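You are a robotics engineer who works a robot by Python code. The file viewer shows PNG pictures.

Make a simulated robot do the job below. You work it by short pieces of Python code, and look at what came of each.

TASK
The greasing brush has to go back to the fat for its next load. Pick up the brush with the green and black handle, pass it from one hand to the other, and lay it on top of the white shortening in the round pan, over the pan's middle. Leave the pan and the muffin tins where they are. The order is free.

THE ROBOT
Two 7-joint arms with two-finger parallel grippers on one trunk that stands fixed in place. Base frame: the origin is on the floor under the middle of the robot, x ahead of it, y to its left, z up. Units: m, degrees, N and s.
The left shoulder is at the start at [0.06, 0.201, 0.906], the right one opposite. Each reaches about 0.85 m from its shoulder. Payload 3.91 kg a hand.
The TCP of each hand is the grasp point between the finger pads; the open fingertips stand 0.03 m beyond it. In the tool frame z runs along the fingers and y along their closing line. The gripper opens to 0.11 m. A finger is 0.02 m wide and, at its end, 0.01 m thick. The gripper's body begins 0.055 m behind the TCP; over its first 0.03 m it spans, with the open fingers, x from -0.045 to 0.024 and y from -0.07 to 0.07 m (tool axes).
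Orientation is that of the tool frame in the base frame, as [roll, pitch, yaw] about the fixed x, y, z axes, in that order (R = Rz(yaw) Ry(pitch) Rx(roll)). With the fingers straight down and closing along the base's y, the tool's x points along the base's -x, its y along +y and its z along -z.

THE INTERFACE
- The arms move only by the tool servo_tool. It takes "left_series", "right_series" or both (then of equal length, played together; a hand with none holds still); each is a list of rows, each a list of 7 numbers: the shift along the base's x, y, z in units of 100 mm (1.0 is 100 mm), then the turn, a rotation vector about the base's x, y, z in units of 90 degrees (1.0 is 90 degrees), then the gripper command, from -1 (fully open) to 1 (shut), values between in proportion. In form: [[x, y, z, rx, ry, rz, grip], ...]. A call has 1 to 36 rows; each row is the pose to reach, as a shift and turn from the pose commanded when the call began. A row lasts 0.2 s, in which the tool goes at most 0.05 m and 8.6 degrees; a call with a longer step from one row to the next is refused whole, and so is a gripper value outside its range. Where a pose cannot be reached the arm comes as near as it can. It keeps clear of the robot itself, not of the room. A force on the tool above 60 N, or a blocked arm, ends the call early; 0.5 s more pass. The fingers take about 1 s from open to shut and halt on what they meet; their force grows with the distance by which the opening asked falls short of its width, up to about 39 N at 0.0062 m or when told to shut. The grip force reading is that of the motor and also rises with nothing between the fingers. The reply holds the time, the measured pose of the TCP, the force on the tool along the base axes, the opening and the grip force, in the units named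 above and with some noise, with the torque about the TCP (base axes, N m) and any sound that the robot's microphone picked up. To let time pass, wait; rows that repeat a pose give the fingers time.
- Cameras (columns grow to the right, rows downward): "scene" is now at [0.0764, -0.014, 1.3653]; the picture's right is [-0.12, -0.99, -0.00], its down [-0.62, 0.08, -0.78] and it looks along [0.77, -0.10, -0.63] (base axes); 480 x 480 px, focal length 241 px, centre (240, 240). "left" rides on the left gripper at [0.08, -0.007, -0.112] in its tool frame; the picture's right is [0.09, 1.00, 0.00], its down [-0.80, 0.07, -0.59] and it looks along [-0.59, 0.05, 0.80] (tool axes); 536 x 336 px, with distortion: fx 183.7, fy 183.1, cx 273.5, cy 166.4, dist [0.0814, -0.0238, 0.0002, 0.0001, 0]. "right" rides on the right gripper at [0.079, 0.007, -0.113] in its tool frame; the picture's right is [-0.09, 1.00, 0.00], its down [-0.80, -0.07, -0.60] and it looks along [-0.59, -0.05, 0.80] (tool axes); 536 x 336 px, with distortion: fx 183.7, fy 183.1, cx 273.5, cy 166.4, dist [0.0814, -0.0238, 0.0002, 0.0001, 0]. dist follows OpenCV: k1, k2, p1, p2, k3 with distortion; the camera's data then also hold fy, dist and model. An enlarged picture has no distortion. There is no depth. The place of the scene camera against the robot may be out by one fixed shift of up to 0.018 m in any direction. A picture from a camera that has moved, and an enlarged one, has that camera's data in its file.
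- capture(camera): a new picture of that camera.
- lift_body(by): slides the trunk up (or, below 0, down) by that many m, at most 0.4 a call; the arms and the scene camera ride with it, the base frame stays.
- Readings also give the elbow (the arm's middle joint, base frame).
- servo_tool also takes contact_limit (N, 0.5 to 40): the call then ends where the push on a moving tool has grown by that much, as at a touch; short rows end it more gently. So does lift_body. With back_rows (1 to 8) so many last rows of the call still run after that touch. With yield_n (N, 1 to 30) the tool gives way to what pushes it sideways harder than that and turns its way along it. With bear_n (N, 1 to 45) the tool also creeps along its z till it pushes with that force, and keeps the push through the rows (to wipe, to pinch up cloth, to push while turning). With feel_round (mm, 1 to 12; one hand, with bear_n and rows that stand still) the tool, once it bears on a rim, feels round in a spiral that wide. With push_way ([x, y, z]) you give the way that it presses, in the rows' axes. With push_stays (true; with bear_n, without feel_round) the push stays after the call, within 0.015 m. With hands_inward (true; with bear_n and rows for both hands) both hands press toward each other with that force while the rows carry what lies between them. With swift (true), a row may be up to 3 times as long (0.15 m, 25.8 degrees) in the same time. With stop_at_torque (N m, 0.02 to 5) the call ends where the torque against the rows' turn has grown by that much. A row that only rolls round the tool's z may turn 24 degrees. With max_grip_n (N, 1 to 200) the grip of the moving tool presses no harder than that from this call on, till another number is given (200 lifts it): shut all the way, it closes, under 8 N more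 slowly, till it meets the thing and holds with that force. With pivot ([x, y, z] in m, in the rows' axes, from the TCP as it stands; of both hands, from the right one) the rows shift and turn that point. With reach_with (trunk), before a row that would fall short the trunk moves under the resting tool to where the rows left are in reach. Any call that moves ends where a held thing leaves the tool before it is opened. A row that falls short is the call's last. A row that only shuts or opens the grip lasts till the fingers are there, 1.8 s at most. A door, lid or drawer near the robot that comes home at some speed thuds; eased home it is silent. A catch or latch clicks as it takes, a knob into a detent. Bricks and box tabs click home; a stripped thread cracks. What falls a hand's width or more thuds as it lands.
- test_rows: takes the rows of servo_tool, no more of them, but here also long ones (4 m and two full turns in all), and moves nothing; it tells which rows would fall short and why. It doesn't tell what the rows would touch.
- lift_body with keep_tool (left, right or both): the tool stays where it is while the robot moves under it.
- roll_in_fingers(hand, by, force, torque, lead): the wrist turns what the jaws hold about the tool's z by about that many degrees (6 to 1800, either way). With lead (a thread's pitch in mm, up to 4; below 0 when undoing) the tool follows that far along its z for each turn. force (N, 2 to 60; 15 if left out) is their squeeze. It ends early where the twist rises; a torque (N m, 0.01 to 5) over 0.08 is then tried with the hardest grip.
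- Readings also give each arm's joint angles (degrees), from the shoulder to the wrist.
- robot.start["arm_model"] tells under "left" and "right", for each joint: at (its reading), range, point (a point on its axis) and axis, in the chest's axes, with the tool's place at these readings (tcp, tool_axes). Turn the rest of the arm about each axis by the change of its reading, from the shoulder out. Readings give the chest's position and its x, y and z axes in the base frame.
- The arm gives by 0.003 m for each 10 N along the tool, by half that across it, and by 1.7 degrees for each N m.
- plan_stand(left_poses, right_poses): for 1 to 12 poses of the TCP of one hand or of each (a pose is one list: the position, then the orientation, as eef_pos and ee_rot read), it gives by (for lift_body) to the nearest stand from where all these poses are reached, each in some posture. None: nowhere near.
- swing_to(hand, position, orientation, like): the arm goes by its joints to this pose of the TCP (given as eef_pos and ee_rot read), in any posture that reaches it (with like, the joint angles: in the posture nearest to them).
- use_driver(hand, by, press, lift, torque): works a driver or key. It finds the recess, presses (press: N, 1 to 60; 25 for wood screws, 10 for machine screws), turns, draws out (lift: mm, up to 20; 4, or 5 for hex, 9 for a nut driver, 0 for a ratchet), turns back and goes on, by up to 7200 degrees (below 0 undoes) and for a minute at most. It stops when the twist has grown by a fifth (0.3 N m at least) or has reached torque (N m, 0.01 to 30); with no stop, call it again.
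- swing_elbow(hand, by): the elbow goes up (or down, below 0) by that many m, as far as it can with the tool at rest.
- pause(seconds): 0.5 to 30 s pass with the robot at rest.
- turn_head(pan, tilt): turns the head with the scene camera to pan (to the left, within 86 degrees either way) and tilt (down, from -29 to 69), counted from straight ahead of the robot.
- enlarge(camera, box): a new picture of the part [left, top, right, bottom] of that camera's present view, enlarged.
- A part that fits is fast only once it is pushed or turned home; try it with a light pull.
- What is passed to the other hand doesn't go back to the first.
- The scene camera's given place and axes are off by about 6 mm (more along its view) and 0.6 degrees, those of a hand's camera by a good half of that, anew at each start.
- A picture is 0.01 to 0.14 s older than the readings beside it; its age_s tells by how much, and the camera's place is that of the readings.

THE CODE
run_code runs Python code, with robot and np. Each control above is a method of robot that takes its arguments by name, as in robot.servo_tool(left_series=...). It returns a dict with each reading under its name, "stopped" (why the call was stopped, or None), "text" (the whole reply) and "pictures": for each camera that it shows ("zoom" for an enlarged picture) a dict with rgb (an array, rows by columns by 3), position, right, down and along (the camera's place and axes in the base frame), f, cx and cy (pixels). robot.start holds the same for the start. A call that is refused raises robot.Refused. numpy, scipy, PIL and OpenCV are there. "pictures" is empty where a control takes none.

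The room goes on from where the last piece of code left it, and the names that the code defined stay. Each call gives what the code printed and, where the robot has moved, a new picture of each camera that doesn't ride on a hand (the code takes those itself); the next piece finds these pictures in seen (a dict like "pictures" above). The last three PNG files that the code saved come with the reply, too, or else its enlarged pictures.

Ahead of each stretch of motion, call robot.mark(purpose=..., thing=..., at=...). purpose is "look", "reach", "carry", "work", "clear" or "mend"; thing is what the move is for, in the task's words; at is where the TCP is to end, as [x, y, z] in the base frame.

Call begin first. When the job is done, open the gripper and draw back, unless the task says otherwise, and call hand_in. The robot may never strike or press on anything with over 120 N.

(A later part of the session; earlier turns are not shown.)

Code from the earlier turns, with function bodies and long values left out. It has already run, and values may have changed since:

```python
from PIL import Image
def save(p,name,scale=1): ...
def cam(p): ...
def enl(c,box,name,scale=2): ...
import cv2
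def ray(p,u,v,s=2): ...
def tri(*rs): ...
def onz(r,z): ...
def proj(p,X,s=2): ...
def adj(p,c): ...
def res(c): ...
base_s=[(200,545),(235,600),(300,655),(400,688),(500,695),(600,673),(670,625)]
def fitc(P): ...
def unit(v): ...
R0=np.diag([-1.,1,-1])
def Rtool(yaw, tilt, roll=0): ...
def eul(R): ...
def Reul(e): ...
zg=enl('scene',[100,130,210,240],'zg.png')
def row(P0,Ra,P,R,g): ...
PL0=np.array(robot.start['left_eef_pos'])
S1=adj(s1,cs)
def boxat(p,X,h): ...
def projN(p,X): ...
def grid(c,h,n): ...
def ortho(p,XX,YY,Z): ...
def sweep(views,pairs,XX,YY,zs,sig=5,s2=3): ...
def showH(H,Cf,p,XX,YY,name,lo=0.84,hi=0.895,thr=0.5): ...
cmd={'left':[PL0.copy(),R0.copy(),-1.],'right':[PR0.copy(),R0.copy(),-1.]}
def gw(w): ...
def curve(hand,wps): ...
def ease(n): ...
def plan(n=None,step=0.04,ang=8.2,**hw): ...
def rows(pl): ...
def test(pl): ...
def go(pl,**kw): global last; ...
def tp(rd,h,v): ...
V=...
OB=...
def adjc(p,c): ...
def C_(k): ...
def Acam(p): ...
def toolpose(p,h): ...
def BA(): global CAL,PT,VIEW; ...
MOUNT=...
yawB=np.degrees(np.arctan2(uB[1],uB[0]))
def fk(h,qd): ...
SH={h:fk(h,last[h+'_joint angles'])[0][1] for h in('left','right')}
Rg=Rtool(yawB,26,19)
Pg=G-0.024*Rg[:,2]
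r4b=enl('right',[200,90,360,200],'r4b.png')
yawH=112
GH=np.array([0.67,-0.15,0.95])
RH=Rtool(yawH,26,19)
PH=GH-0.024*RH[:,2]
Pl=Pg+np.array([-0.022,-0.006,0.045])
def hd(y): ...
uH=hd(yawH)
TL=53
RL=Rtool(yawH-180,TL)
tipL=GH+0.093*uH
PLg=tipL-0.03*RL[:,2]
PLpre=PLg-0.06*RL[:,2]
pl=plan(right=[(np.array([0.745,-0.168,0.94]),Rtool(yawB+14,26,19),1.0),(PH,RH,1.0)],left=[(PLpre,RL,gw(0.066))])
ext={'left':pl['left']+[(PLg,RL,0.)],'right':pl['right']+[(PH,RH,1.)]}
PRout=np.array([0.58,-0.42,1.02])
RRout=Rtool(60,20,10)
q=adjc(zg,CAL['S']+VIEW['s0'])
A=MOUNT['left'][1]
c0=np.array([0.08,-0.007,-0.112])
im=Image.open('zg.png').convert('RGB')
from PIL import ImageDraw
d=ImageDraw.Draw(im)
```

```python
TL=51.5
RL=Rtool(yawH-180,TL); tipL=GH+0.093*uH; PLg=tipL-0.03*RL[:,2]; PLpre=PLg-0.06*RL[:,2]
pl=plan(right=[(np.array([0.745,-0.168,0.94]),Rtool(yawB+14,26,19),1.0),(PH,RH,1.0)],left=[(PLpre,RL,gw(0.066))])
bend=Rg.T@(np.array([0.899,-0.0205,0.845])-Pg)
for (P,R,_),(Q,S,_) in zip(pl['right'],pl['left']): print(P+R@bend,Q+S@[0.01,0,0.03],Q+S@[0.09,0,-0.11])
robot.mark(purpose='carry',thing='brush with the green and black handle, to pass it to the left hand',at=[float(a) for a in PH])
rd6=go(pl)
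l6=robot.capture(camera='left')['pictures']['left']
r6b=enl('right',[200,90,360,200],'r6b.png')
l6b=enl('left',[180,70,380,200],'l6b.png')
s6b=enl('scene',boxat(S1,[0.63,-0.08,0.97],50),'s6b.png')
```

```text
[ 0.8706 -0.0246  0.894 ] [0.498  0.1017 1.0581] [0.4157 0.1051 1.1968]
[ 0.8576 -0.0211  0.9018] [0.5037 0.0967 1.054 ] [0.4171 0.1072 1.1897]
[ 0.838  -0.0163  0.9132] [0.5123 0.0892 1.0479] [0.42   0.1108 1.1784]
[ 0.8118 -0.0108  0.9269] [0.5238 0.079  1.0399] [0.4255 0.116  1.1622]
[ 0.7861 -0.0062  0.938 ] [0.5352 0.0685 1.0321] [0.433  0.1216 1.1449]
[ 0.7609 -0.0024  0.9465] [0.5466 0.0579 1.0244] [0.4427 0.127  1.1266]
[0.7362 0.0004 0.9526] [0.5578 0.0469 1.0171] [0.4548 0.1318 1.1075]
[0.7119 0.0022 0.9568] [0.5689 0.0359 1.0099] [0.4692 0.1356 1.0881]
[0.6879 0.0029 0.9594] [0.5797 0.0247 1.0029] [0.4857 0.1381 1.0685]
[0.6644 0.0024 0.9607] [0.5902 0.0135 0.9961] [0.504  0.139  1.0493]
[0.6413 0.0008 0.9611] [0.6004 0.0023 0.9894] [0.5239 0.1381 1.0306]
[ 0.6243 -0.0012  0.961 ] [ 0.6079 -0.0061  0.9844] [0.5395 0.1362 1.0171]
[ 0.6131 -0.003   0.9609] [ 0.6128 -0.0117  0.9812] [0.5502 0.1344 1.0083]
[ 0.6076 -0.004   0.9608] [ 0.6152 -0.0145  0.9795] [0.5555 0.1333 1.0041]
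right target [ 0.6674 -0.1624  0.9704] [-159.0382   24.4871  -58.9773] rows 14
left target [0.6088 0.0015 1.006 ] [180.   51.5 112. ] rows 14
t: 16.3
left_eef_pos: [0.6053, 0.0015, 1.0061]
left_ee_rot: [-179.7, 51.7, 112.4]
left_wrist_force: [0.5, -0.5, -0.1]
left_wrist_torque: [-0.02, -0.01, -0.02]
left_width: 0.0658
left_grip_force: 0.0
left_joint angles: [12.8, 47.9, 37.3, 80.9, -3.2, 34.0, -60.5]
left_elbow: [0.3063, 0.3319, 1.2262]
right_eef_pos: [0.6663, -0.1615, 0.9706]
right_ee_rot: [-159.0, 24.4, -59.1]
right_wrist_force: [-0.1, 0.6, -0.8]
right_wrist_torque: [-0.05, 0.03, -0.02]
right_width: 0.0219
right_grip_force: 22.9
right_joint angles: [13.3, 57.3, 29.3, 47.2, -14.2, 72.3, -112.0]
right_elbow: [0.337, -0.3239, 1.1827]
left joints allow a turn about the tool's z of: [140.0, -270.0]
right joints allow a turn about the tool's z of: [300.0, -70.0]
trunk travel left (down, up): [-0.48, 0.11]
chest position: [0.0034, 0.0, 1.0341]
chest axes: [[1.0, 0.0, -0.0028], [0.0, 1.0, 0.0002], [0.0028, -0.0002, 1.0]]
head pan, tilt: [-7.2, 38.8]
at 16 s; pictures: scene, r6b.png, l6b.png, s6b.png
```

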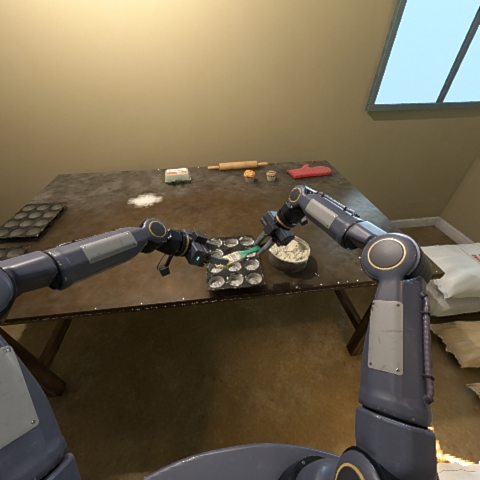

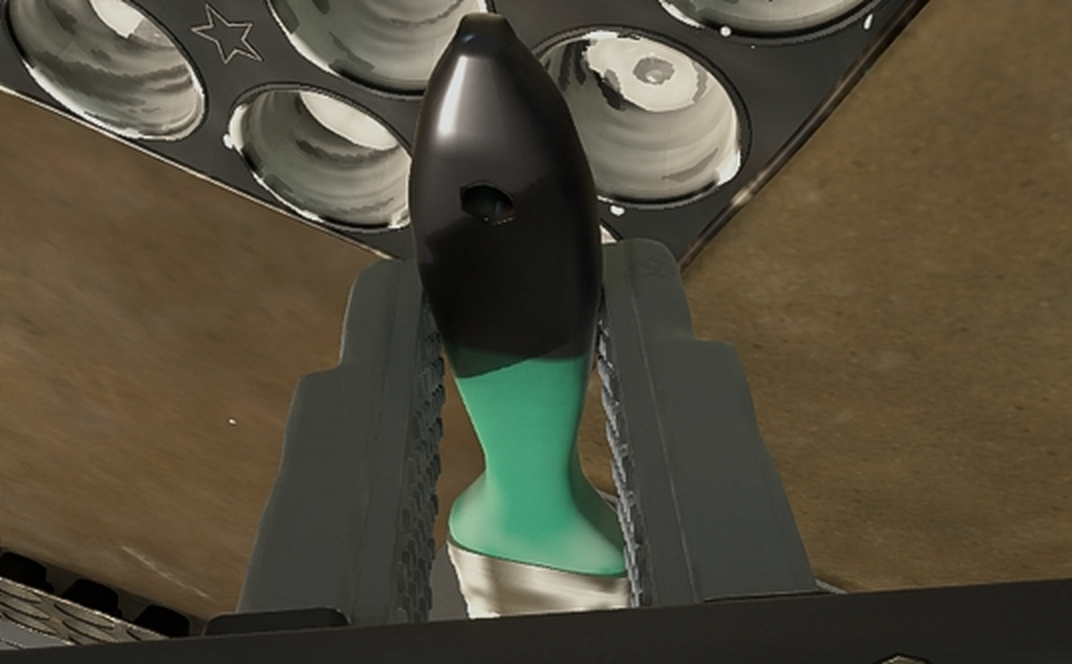

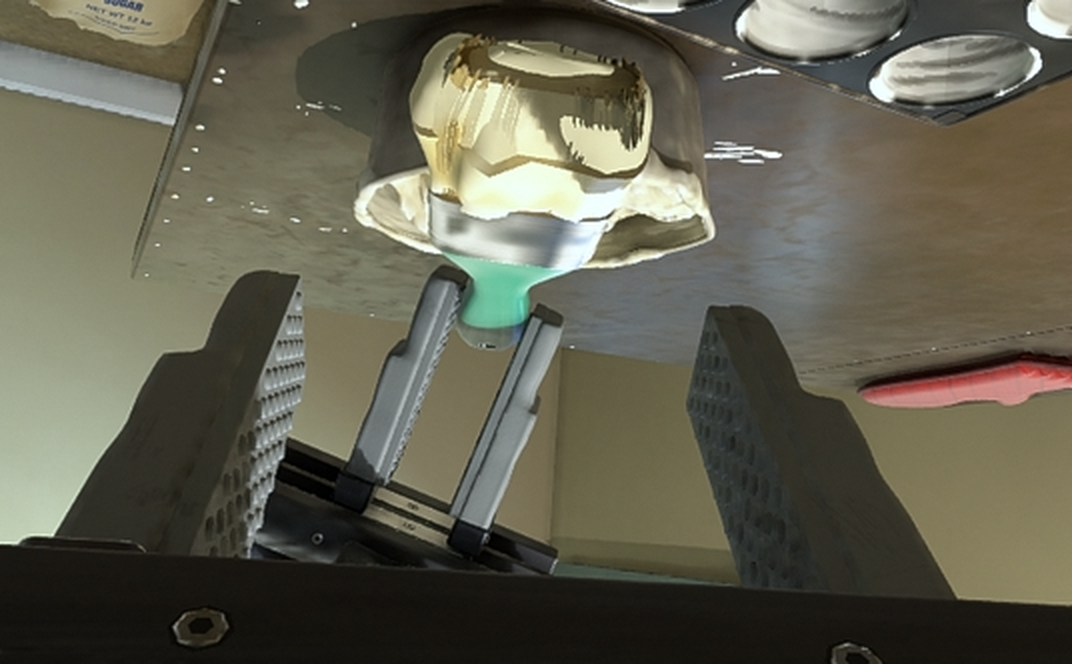

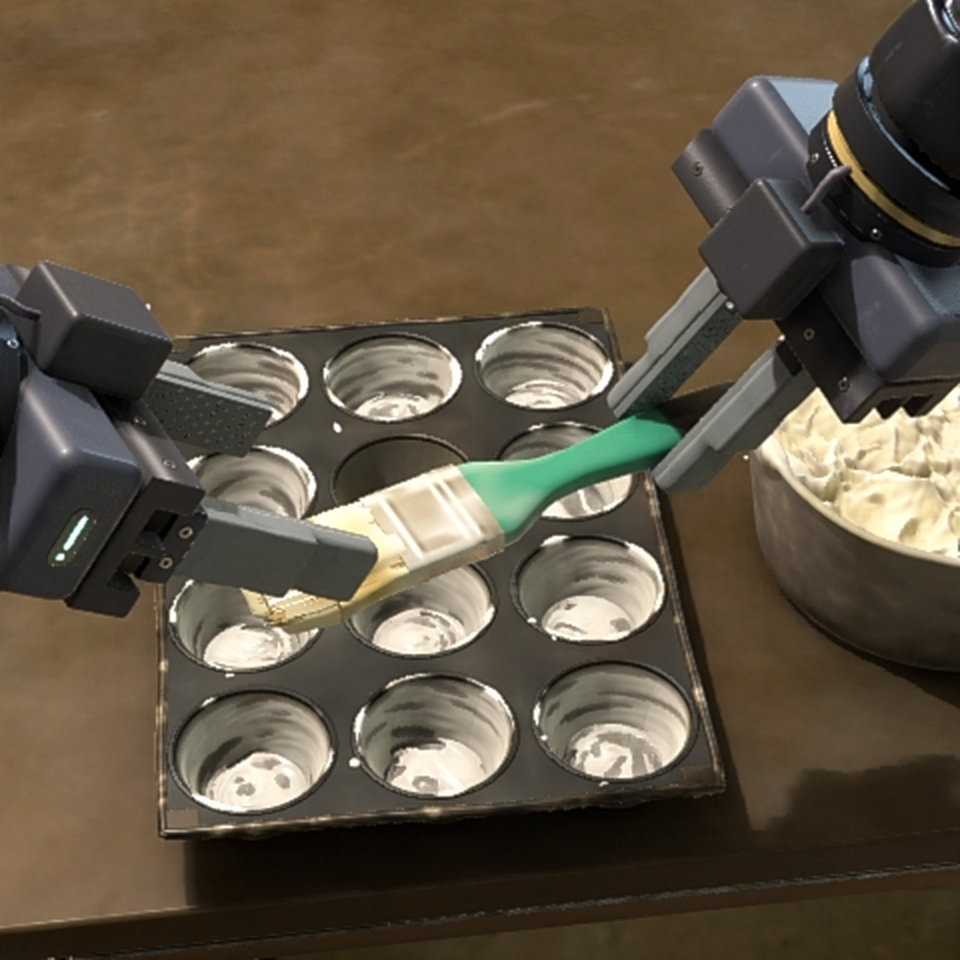

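```python
QL=adjc(l6b,CAL['L']);QR=adjc(r6b,CAL['R']);QS=adjc(s6b,CAL['S']+VIEW['s1'])
Pl6,Rl6=toolpose(l6b,'left');Pr6,Rr6=toolpose(r6b,'right');print(Pl6,eul(Rl6),Pr6,eul(Rr6))
nH=np.array([uH[1],-uH[0],0]); BH=np.array([uH,nH,[0,0,1]]).T
def over(name,q,pts,out):
    im=Image.open(name).convert('RGB'); d=ImageDraw.Draw(im)
    for X,c in pts:
        u,v=proj(q,X); d.ellipse([u-3,v-3,u+3,v+3],fill=c)
    im.save(out)
M=[(GH+BH@[s,w,h],c) for s,c in((0.077,'red'),(0.116,'blue')) for w in(-0.02,0.02) for h in(-0.007,0.007)]
M+=[(Pl6+Rl6@[x,y,0.03],'magenta') for x in(-0.01,0.01) for y in(-0.033,0.033)]+[(Pr6+Rr6@[x,y,0.03],'cyan') for x in(-0.01,0.01) for y in(-0.011,0.011)]
over('l6b.png',QL,M,'o1.png');over('s6b.png',QS,M,'o2.png')
for n,obs in{'top mid green/ferrule':[(QL,505,261),(QR,535,565),(QS,481,498)],'far top':[(QL,566,268),(QR,458,546),(QS,457,467)],'near top':[(QL,444,252),(QS,503,532)]}.items():
    X,e=tri(*[ray(*o) for o in obs]); print(n,BH.T@(X-GH),e)
```

```text
[0.6057 0.0021 1.0092] [-179.8282   51.5744  112.1456] [ 0.6665 -0.1603  0.9704] [-158.992    24.3625  -59.0523]
top mid green/ferrule [ 0.0748 -0.0006  0.006 ] [0.0015, 0.0007, 0.0013]
far top [0.0747 0.0151 0.0066] [0.0015, 0.0012, 0.001]
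near top [ 0.076  -0.0166  0.0052] [0.0021, 0.0021]
at 16 s; pictures: o1.png, o2.png
```

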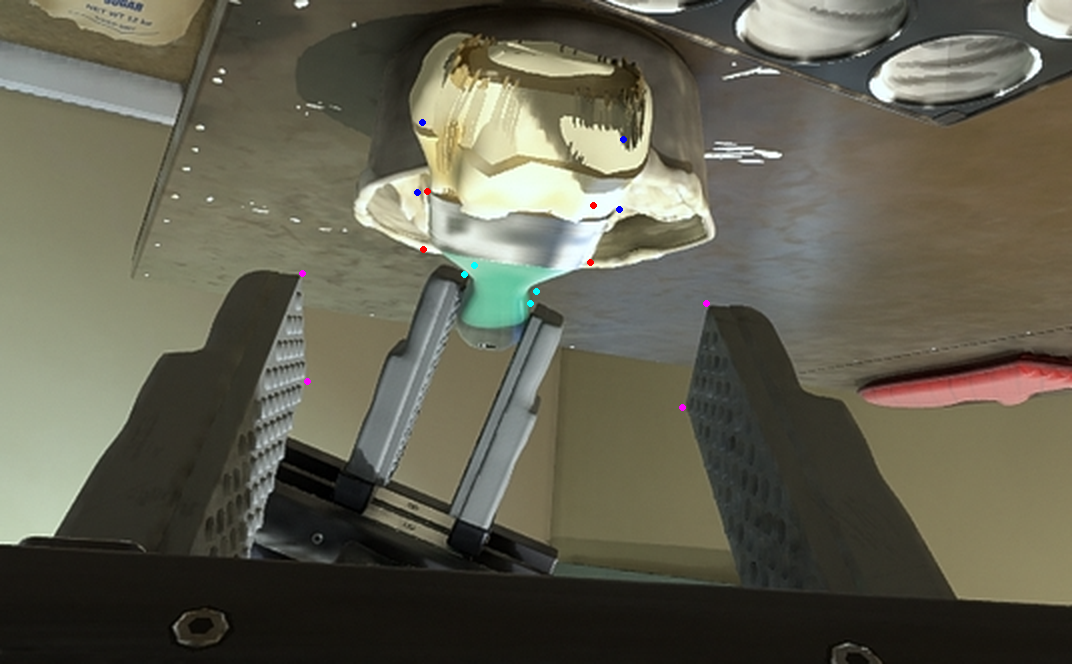

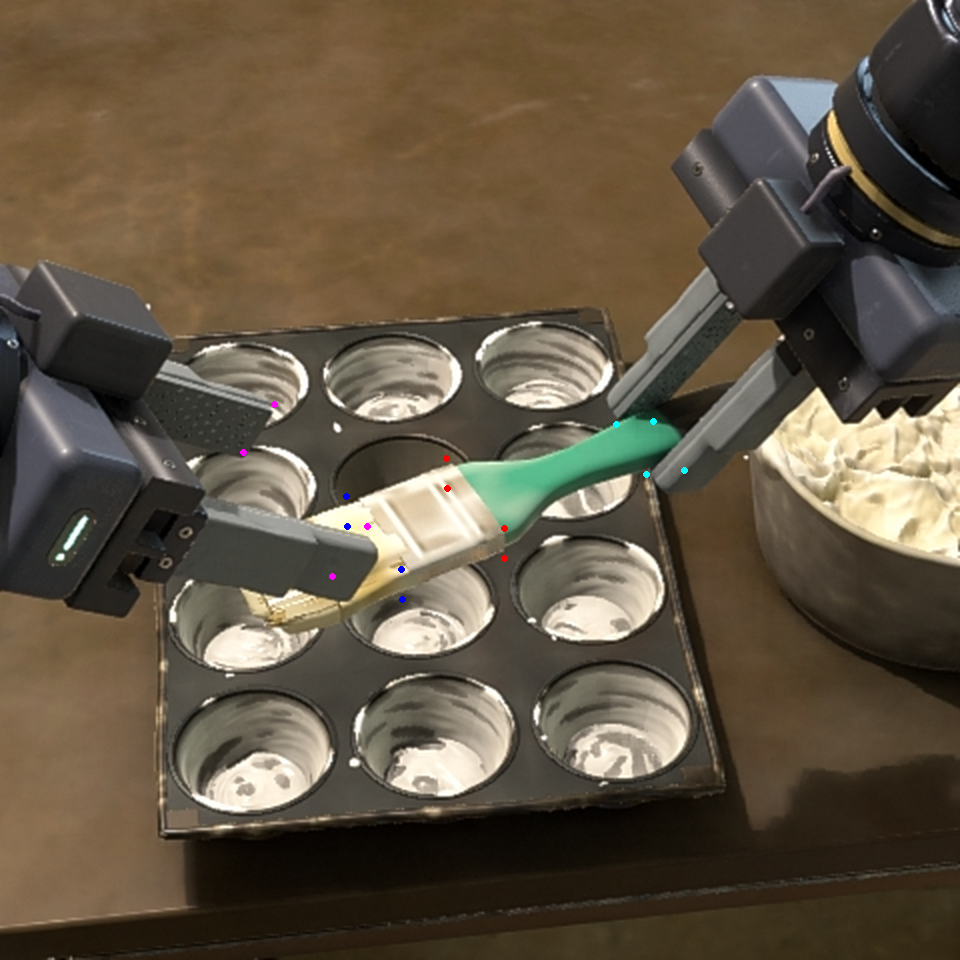

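```python
tipL=GH+BH@[0.088,-0.0007,-0.001]; PLg=tipL-0.03*RL[:,2]
robot.mark(purpose='reach',thing='brush with the green and black handle, held by the right hand',at=[float(a) for a in PLg])
pl=plan(n=5,left=[(PLg,RL,gw(0.066))])
rd7=go(pl)
l7b=enl('left',[180,70,380,200],'l7b.png')
s7b=enl('scene',boxat(S1,[0.63,-0.08,0.97],40),'s7b.png')
r7b=enl('right',[200,90,360,200],'r7b.png')
Pl7,Rl7=toolpose(l7b,'left');Pr7,Rr7=toolpose(r7b,'right');print(Pl7,eul(Rl7),Pr7,eul(Rr7))
```

```text
left target [ 0.6276 -0.0469  0.9677] [180.   51.5 112. ] rows 5
t: 17.7
left_eef_pos: [0.6244, -0.0482, 0.9674]
left_ee_rot: [-179.7, 51.6, 112.3]
left_wrist_force: [0.3, -0.3, 0.3]
left_wrist_torque: [0.04, -0.02, 0.03]
left_width: 0.0658
left_grip_force: 0.0
left_joint angles: [6.2, 56.2, 33.9, 75.4, -5.3, 29.9, -58.9]
left_elbow: [0.3417, 0.2951, 1.2017]
right_eef_pos: [0.6664, -0.1616, 0.9706]
right_ee_rot: [-159.0, 24.4, -59.1]
right_wrist_force: [-0.1, 0.1, -0.6]
right_wrist_torque: [-0.04, 0.0, 0.0]
right_width: 0.0219
right_grip_force: 22.6
right_joint angles: [13.3, 57.3, 29.3, 47.3, -14.2, 72.3, -112.0]
right_elbow: [0.337, -0.3239, 1.1827]
left joints allow a turn about the tool's z of: [150.0, -270.0]
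trunk travel left (down, up): [-0.48, 0.11]
chest position: [0.0036, -0.0002, 1.034]
chest axes: [[1.0, 0.0001, -0.003], [-0.0001, 1.0, 0.0004], [0.003, -0.0004, 1.0]]
head pan, tilt: [-7.2, 38.8]
[ 0.6246 -0.0491  0.9692] [-179.8431   51.5038  112.0811] [ 0.6666 -0.1604  0.9704] [-158.9921   24.3677  -59.0586]
at 18 s; pictures: scene, l7b.png, s7b.png, r7b.png
```

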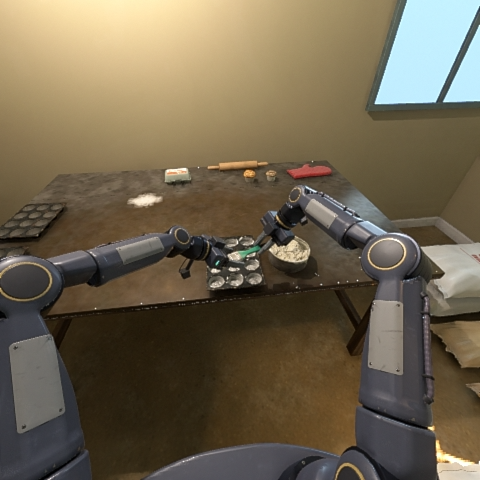

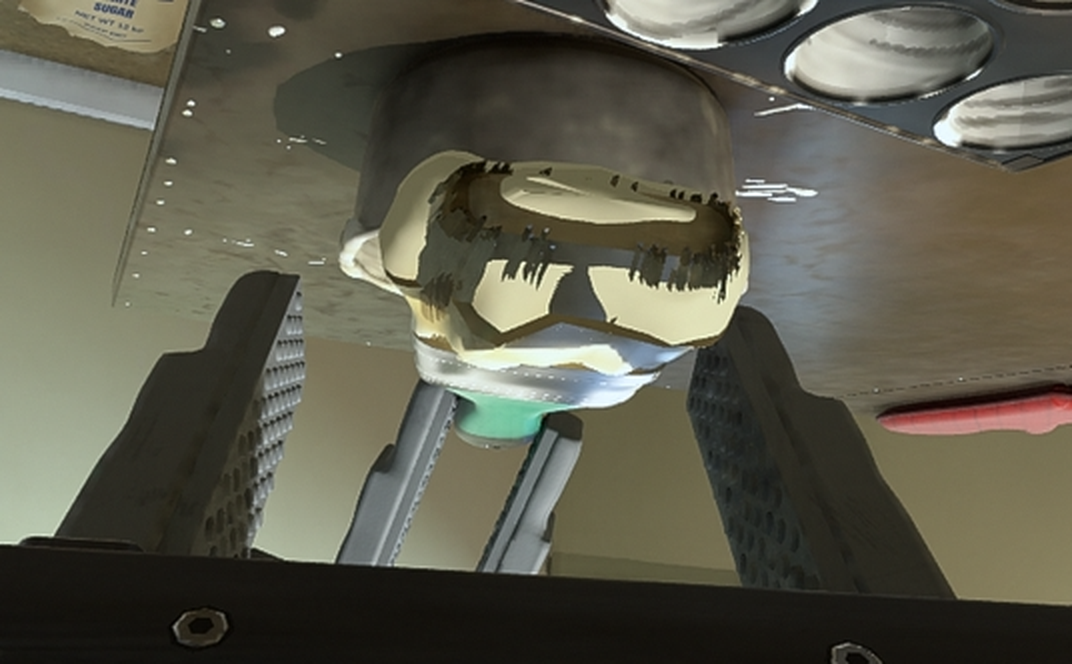

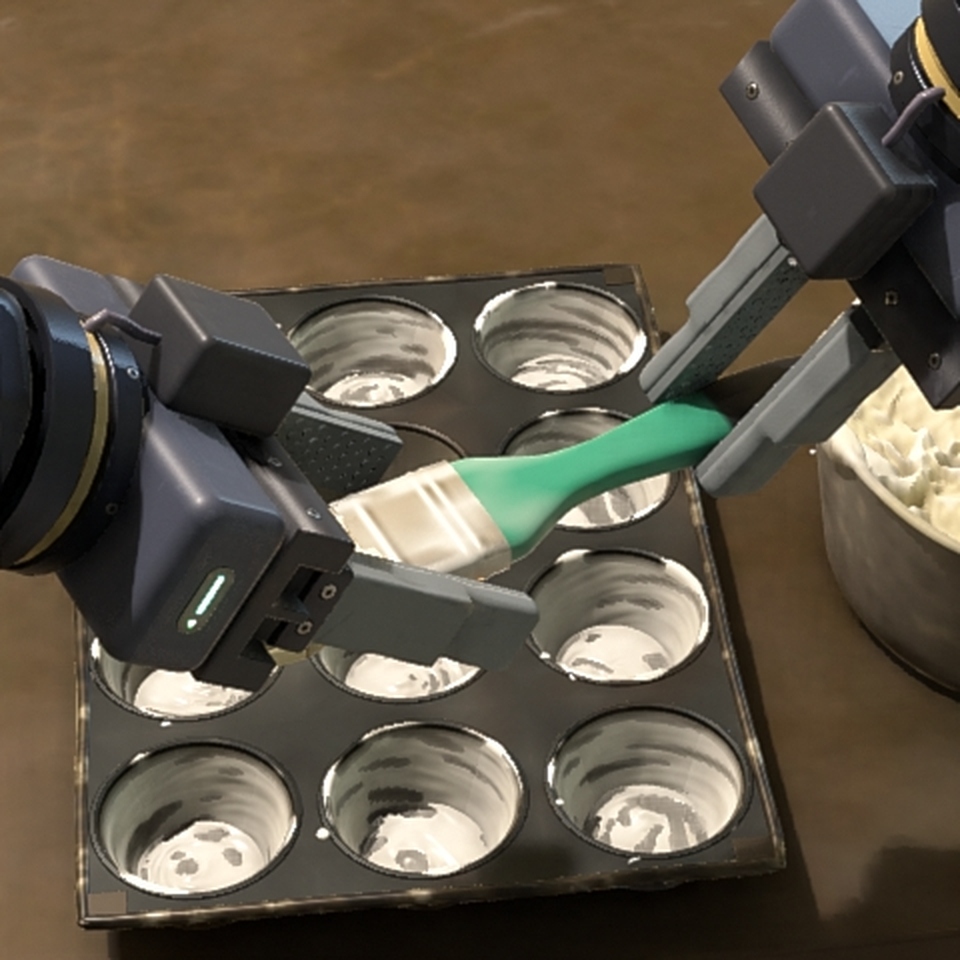

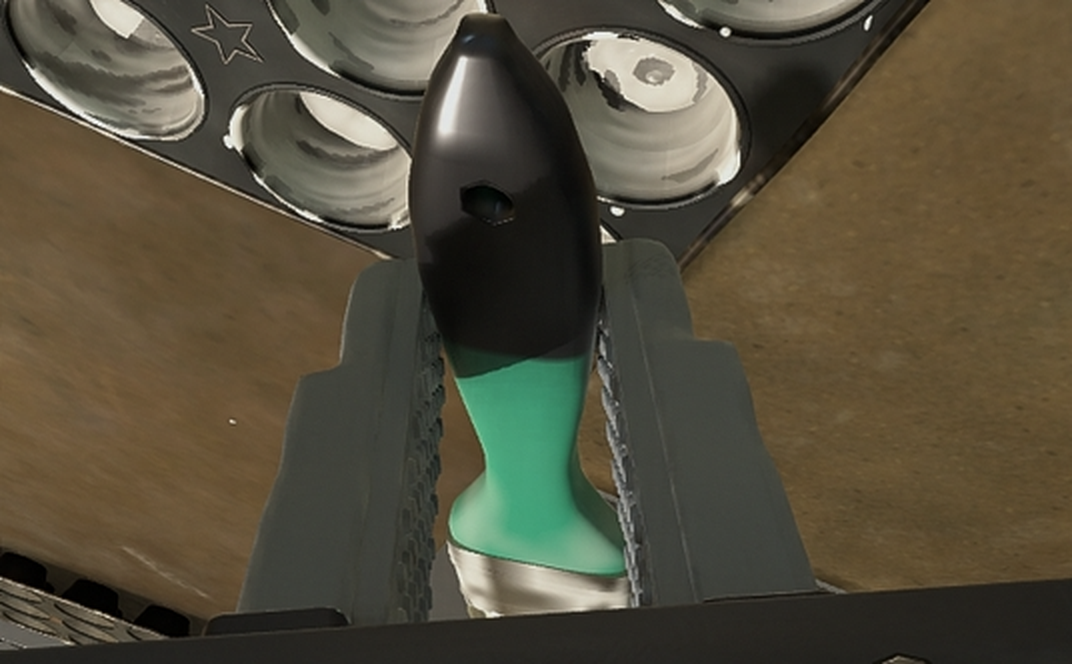

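```python
QL=adjc(l7b,CAL['L']);QS=adjc(s7b,CAL['S']+VIEW['s1'])
tip7=Pl7+Rl7@[0,0,0.03]; print('tip',BH.T@(tip7-GH))
def onplane(r,p0,n): o,d=r; return o+d*((p0-o)@n)/(d@n)
for n,(u,v,s) in {'near side of ferrule':(416,362,0.076),'top mid':(522,401,0.075),'near top':(437,388,0.075),'far top':(612,406,0.075),'far side':(692,352,0.112),'tip -y':(300,276,0.0935),'tip +y':(709,307,0.0935)}.items():
    print(n,BH.T@(onplane(ray(QL,u,v),GH+s*uH,uH)-tip7))
for n,(u,v,z) in {'far finger top corner':(402,440,0.957),'near finger top inner corner':(523,594,0.957),'ferr far':(452,462,0.955),'ferr near':(509,545,0.955)}.items():
    print(n,BH.T@(onz(ray(QS,u,v),z)-tip7))
```

```text
tip [ 0.0871 -0.0044  0.0006]
near side of ferrule [-0.0111 -0.0148  0.0023]
top mid [-0.0121  0.0048  0.0079]
near top [-0.0121 -0.0107  0.0066]
far top [-0.0121  0.0213  0.0076]
far side [0.0249 0.0265 0.0041]
tip -y [ 0.0064 -0.0334 -0.0073]
tip +y [ 0.0064  0.0335 -0.0073]
far finger top corner [-0.0039  0.034   0.0064]
near finger top inner corner [-0.0031 -0.0345  0.0064]
ferr far [-0.0127  0.0212  0.0044]
ferr near [-0.0101 -0.0149  0.0044]
at 18 s; pictures: none, as the robot has not moved
```

```python
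PLg=PLg+0.0043*nH+[0,0,-0.0008]
robot.mark(purpose='reach',thing='brush with the green and black handle, held by the right hand',at=[float(a) for a in PLg])
rd8=go({'left':[(PLg,RL,gw(0.055)),(PLg,RL,1.0)]},max_grip_n=22)
l8b=enl('left',[180,70,380,200],'l8b.png')
s8b=enl('scene',boxat(S1,[0.63,-0.08,0.97],40),'s8b.png')
r8b=enl('right',[200,90,360,200],'r8b.png')
Pl8,Rl8=toolpose(l8b,'left');Pr8,Rr8=toolpose(r8b,'right');print(Pl8,eul(Rl8),Pr8,eul(Rr8))
```

```text
left target [ 0.6316 -0.0453  0.9669] [180.   51.5 112. ] rows 2
t: 19.6
left_eef_pos: [0.6278, -0.0473, 0.9682]
left_ee_rot: [-179.7, 51.6, 112.3]
left_wrist_force: [-1.1, 0.3, 0.0]
left_wrist_torque: [0.03, 0.02, 0.0]
left_width: 0.0377
left_grip_force: 19.4
left_joint angles: [6.2, 56.5, 33.8, 74.4, -5.3, 30.6, -59.0]
left_elbow: [0.3409, 0.2925, 1.2006]
right_eef_pos: [0.6665, -0.1619, 0.9707]
right_ee_rot: [-159.2, 24.6, -59.1]
right_wrist_force: [0.2, -0.3, -0.2]
right_wrist_torque: [0.01, 0.0, 0.03]
right_width: 0.0219
right_grip_force: 22.5
right_joint angles: [13.3, 57.4, 29.3, 47.1, -14.1, 72.4, -112.0]
right_elbow: [0.337, -0.3239, 1.1827]
left joints allow a turn about the tool's z of: [140.0, -270.0]
trunk travel left (down, up): [-0.48, 0.11]
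chest position: [0.0036, -0.0002, 1.034]
chest axes: [[1.0, 0.0, -0.003], [0.0, 1.0, 0.0003], [0.003, -0.0003, 1.0]]
head pan, tilt: [-7.2, 38.8]
[ 0.6279 -0.0473  0.9704] [-179.7714   51.5038  112.2186] [ 0.6667 -0.1607  0.9705] [-159.0051   24.4335  -59.0676]
at 20 s; pictures: scene, l8b.png, s8b.png, r8b.png
```

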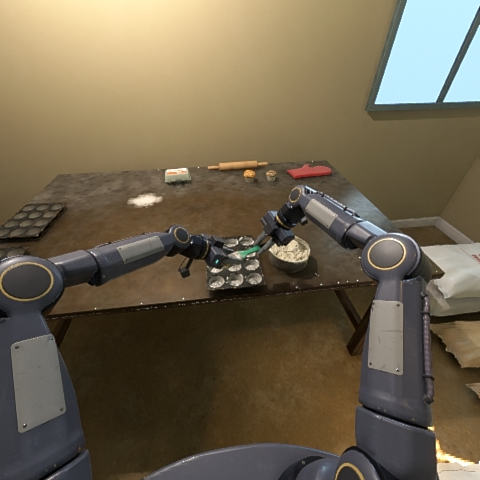

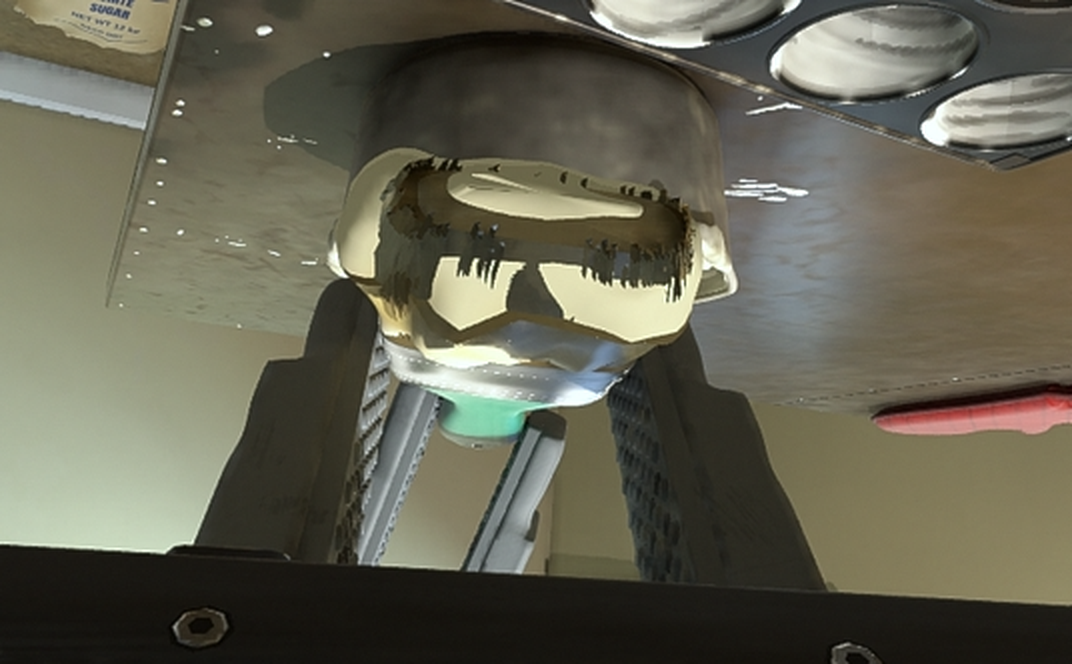

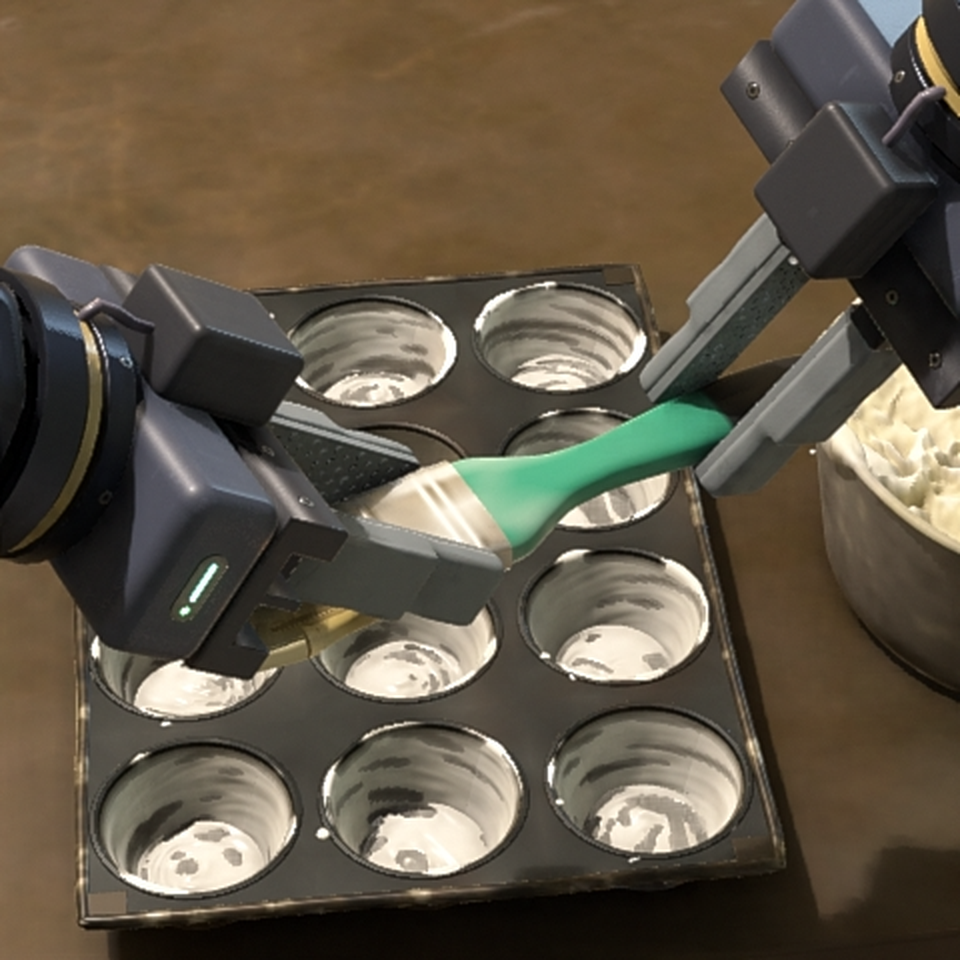

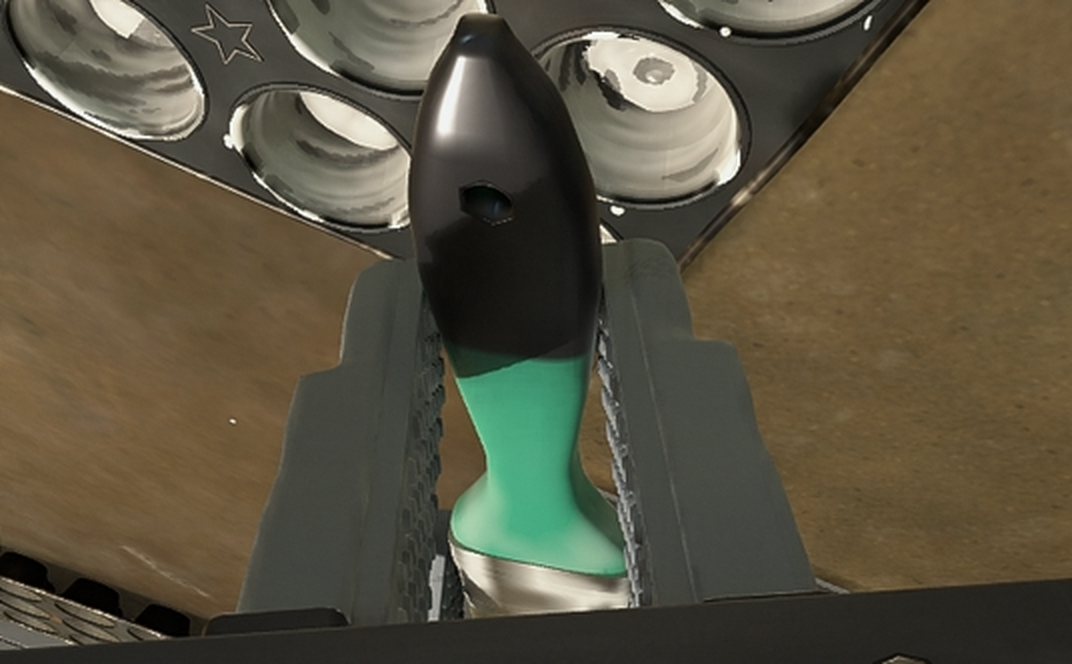

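```python
r8=robot.capture(camera='right')['pictures']['right']
PRout=np.array([0.59,-0.44,1.05]); RRout=Rtool(60,32,5)
robot.mark(purpose='clear',thing='brush with the green and black handle, now in the left hand',at=[float(a) for a in PRout])
cmd['right'][2]=gw(0.05)
pl=plan(right=[(PH-0.045*RH[:,2]+[-0.003,-0.008,0],Rtool(yawH-4,26.5,18),gw(0.06)),(PRout,RRout,-1.0)])
pl['right']=[(PH,RH,gw(0.05))]+pl['right']
for P,R,g in pl['right']: print(P,round(g,2))
print(test(pl))
rd9=go(pl)
l9b=enl('left',[180,70,380,200],'l9b.png')
s9b=enl('scene',boxat(S1,[0.69,-0.18,0.92],55),'s9b.png')
r9=robot.capture(camera='right')['pictures']['right']
u,v=proj(adjc(r9,CAL['R']),[0.748,-0.288,0.85],1); print(u,v)
r9p=enl('right',[int(u-65),int(v-40),int(u+65),int(v+40)],'r9p.png')
```

```text
[ 0.6674 -0.1624  0.9704] 0.09
[ 0.6662 -0.1675  0.9774] 0.06
[ 0.6636 -0.178   0.991 ] -0.0
[ 0.6593 -0.1947  1.0097] -0.1
[ 0.6527 -0.2199  1.029 ] -0.22
[ 0.6449 -0.2483  1.0423] -0.34
[ 0.6362 -0.2795  1.0506] -0.46
[ 0.6267 -0.3128  1.0548] -0.58
[ 0.6167 -0.3479  1.0557] -0.7
[ 0.6062 -0.3843  1.0543] -0.82
[ 0.5981 -0.412   1.0524] -0.91
[ 0.5927 -0.4307  1.0508] -0.97
[ 0.59 -0.44  1.05] -1.0
every row is in reach
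right target [ 0.59 -0.44  1.05] [-174.1099   31.8639 -116.8827] rows 13
t: 23.7
left_eef_pos: [0.6279, -0.0478, 0.9682]
left_ee_rot: [-179.8, 51.5, 112.2]
left_wrist_force: [0.0, -0.4, -0.9]
left_wrist_torque: [-0.01, 0.0, 0.0]
left_width: 0.0377
left_grip_force: 18.3
left_joint angles: [6.1, 56.6, 33.8, 74.2, -5.3, 30.7, -59.0]
left_elbow: [0.3396, 0.2928, 1.2003]
right_eef_pos: [0.5895, -0.4399, 1.0533]
right_ee_rot: [-174.3, 31.9, -117.1]
right_wrist_force: [-0.3, 0.5, 0.9]
right_wrist_torque: [0.01, 0.01, -0.02]
right_width: 0.1088
right_grip_force: 0.1
right_joint angles: [37.2, 38.8, 22.5, 48.0, -1.2, 79.4, -86.0]
right_elbow: [0.2269, -0.4126, 1.2382]
right joints allow a turn about the tool's z of: [270.0, -90.0]
trunk travel left (down, up): [-0.48, 0.11]
chest position: [0.0031, 0.0004, 1.035]
chest axes: [[1.0, 0.0, -0.0026], [0.0, 1.0, 0.0009], [0.0026, -0.0009, 1.0]]
head pan, tilt: [-7.2, 38.8]
258.0465390981699 114.42856630760178
at 24 s; pictures: scene, l9b.png, s9b.png, r9p.png
```

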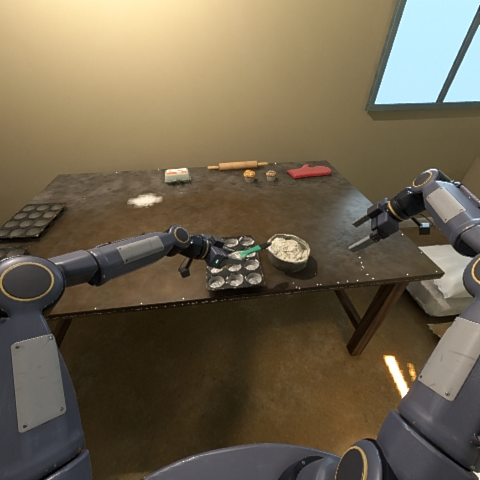

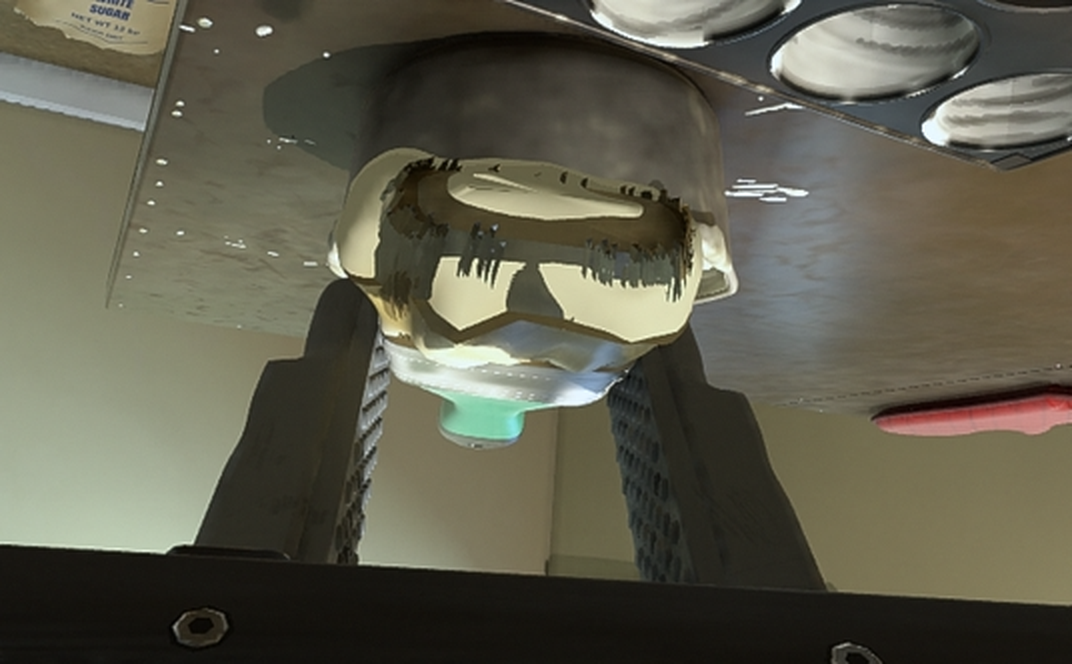

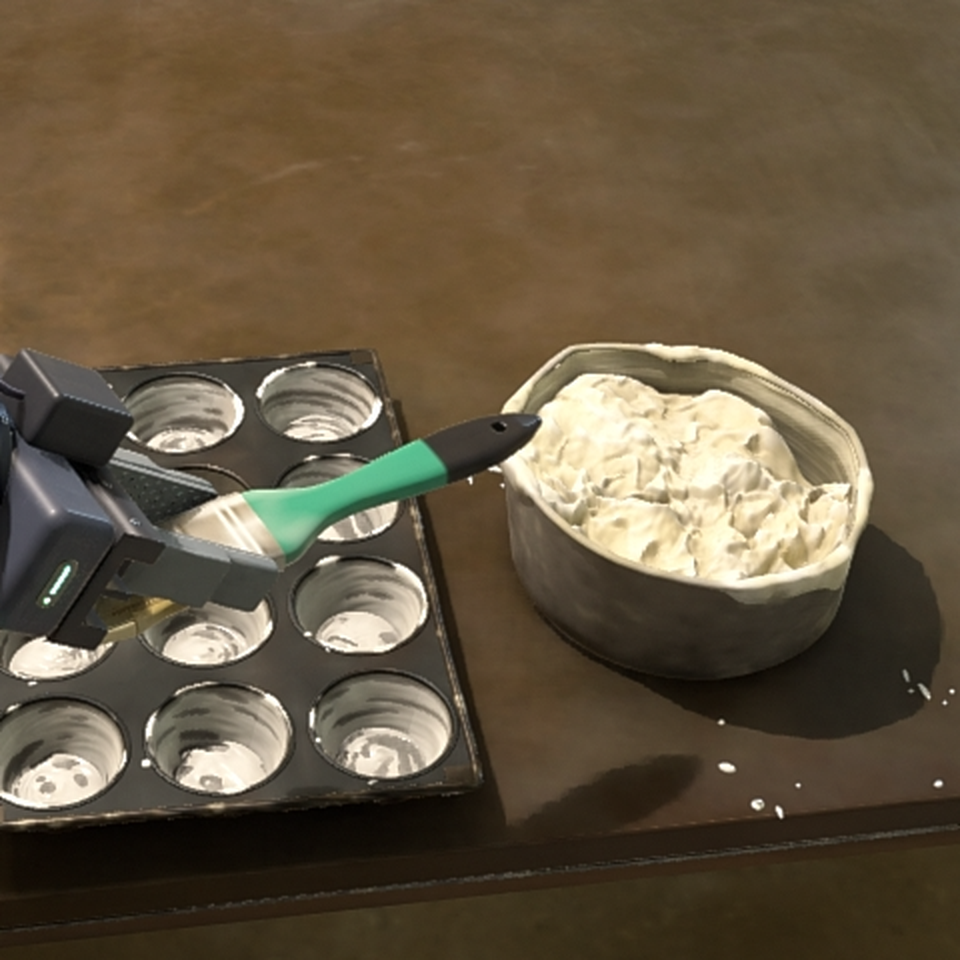

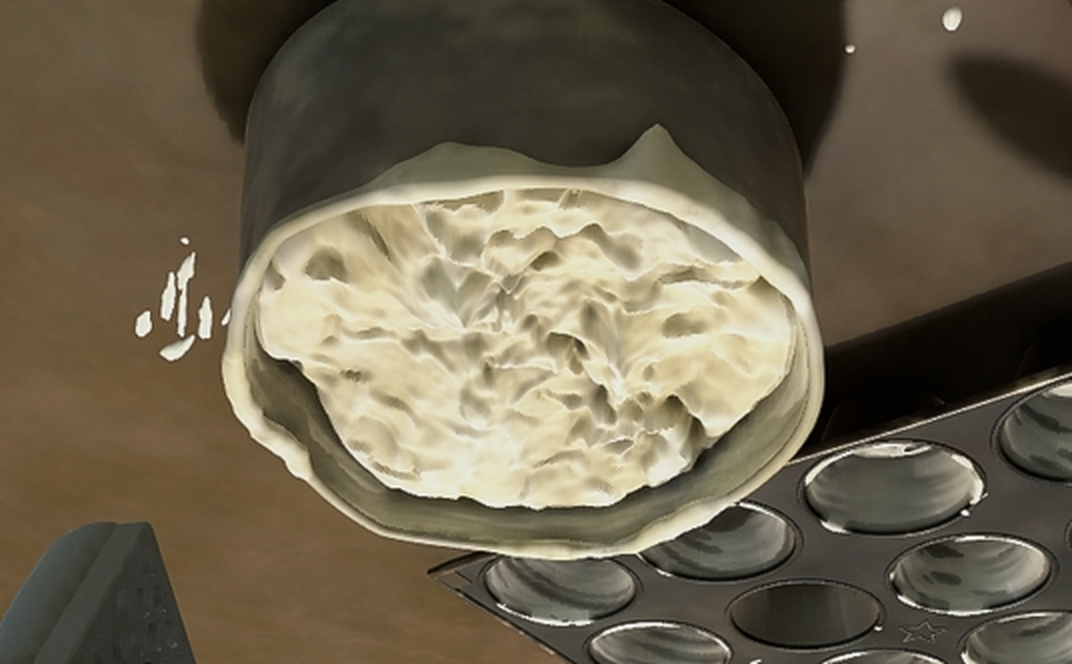

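```python
V['r9p']=(r9p,'R','r9')
OB['td1'].append(('r9p',951,18)); OB['td4']=[('zp',513,752),('zp1',535,800),('zl',297,190),('zr',233,274),('r9p',850,49)]
OB['dimple1']=[('r1p',333,251),('r9p',324,265)];OB['dimple2']=[('r1p',703,265),('r9p',686,325)]
BA()
XX,YY=grid([0.748,-0.288],0.1,201)
H,Cf=sweep([C_('r9p'),C_('r1p'),C_('zp1'),C_('zp')],[(0,1),(0,1),(0,1),(1,2),(2,3)],XX,YY,np.arange(0.83,0.885,0.001),sig=3,s2=2)
showH(H,Cf,C_('r1p'),XX,YY,'h.png',lo=0.84,hi=0.88,thr=0.3)
print(np.round(YY[0,::10],3)); 
for i in range(0,201,10): print(round(XX[i,0],3),np.where(Cf[i,::10]>0.3,np.round((H[i,::10]-0.8)*1000),-1).astype(int))
print('base',fitc([onz(ray(C_('zp'),*a),0.802) for a in base_s]))
X2,Y2=grid([0.748,-0.288],0.1,601)
ims=[np.clip(ortho(C_(k),X2,Y2,0.869),0,255).astype(np.uint8) for k in('r1p','r9p','zp1','zl')]
for im in ims:
    cv2.circle(im,(300,300),3,(255,0,0),-1);cv2.circle(im,(300,300),210,(255,0,0),1)
    a=hd(-35); cv2.line(im,(int(300+280*a[1]),int(300+280*a[0])),(int(300-280*a[1]),int(300-280*a[0])),(0,0,255),1)
Image.fromarray(np.vstack([np.hstack(ims[:2]),np.hstack(ims[2:])])).save('o.png')
```

```text
rms 0.4261655857783577 2.4085643395202987 [-0.0004  0.0006 -0.    ]
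S [-0.0086  0.0042 -0.0068] [-0.7561  0.3365 -0.0283]
L [0.0004 0.0072 0.002 ] [ 0.3348 -0.0549  0.5503]
R [-0.0036 -0.0012  0.001 ] [-0.0019 -0.0176  0.1499]
star [ 0.7531 -0.0301  0.8276]
nearR [ 0.6077 -0.1639  0.8266]
nearL [0.6146 0.0434 0.8258]
tindrop [ 0.6381 -0.0298  0.8271]
tindrop2 [ 0.8263 -0.0407  0.8274]
tindrop3 [ 0.6404 -0.1017  0.8273]
tindrop4 [ 0.7009 -0.1069  0.8273]
tindrop5 [ 0.6154 -0.1201  0.8273]
farR [ 0.8918 -0.1717  0.8282]
td1 [ 0.6289 -0.2797  0.7997]
td2 [ 0.6083 -0.2867  0.7993]
td3 [ 0.6081 -0.3778  0.8002]
hole [ 0.7962 -0.1828  0.8397]
gb far [ 0.8223 -0.1611  0.8378]
ferr far [ 0.8702 -0.1015  0.8386]
rimcorner [ 0.8356 -0.2564  0.869 ]
tindrop6 [ 0.7672 -0.0427  0.8275]
td4 [ 0.6538 -0.2848  0.8   ]
dimple1 [ 0.7816 -0.3327  0.8437]
dimple2 [ 0.7153 -0.2637  0.8446]
[-0.188 -0.198 -0.208 -0.218 -0.228 -0.238 -0.248 -0.258 -0.268 -0.278 -0.288 -0.298 -0.308 -0.318 -0.328 -0.338 -0.348 -0.358 -0.368 -0.378 -0.388]
0.848 [44 44 -1 31 -1 -1 -1 67 67 54 55 62 59 -1 -1 -1 -1 -1 -1 -1 -1]
0.838 [30 44 -1 -1 -1 -1 70 71 72 71 70 68 68 65 -1 -1 -1 -1 -1 -1 -1]
0.828 [48 31 33 47 -1 70 71 71 74 76 71 68 73 68 69 -1 43 43 -1 -1 77]
0.818 [33 33 50 48 70 70 60 60 59 55 50 69 51 68 68 68 -1 -1 -1 -1 -1]
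0.808 [34 34 49 71 71 60 58 60 58 55 51 46 48 52 68 68 69 48 -1 -1 -1]
0.798 [37 48 71 71 60 59 60 61 59 55 52 46 46 46 52 52 42 -1 -1 -1 -1]
0.788 [36 36 70 71 59 60 58 60 60 57 53 47 46 46 47 47 41 68 -1 -1 -1]
0.778 [-1 70 70 58 58 52 54 57 59 56 53 47 47 47 47 42 44 68 69 -1 -1]
0.768 [39 39 71 57 55 51 49 53 55 55 49 47 48 57 48 43 44 68 68 -1 -1]
0.758 [38 37 70 70 54 54 49 48 50 51 49 72 55 57 52 52 -1 68 69 69 -1]
0.748 [62 35 71 70 57 54 50 50 49 51 47 53 55 64 53 47 -1 64 69 -1 -1]
0.738 [-1 33 70 70 55 53 47 50 51 48 47 47 55 54 58 53 48 66 69 68 -1]
0.728 [-1 -1 33 69 53 45 44 48 51 49 46 46 46 51 53 53 57 60 65 -1 -1]
0.718 [-1 -1 34 70 52 -1 44 46 47 49 47 48 47 49 52 52 42 -1 -1 -1 -1]
0.708 [-1 -1 -1 69 69 84 47 46 47 47 47 50 47 47 56 42 -1 -1 -1 -1 -1]
0.698 [-1 -1 63 -1 69 69 84 -1 48 49 -1 49 -1 54 56 -1 -1 -1 -1 -1 -1]
0.688 [-1 -1 -1 -1 70 70 69 53 50 -1 -1 68 -1 -1 -1 -1 -1 -1 -1 -1 -1]
0.678 [71 -1 58 -1 -1 70 69 69 54 -1 -1 -1 -1 -1 -1 -1 -1 -1 -1 -1 -1]
0.668 [-1 -1 -1 -1 -1 -1 -1 70 69 69 70 -1 -1 -1 -1 -1 -1 -1 -1 -1 -1]
0.658 [-1 -1 -1 -1 -1 -1 -1 -1 71 73 71 -1 -1 -1 -1 -1 -1 -1 -1 -1 -1]
0.648 [-1 -1 -1 -1 -1 45 -1 -1 -1 -1 -1 -1 -1 -1 -1 -1 -1 -1 -1 -1 -1]
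base (array([ 0.7513, -0.292 ]), np.float64(0.07559429792428599), np.float64(0.0006647649588312965))
at 24 s; pictures: h.png, o.png
```

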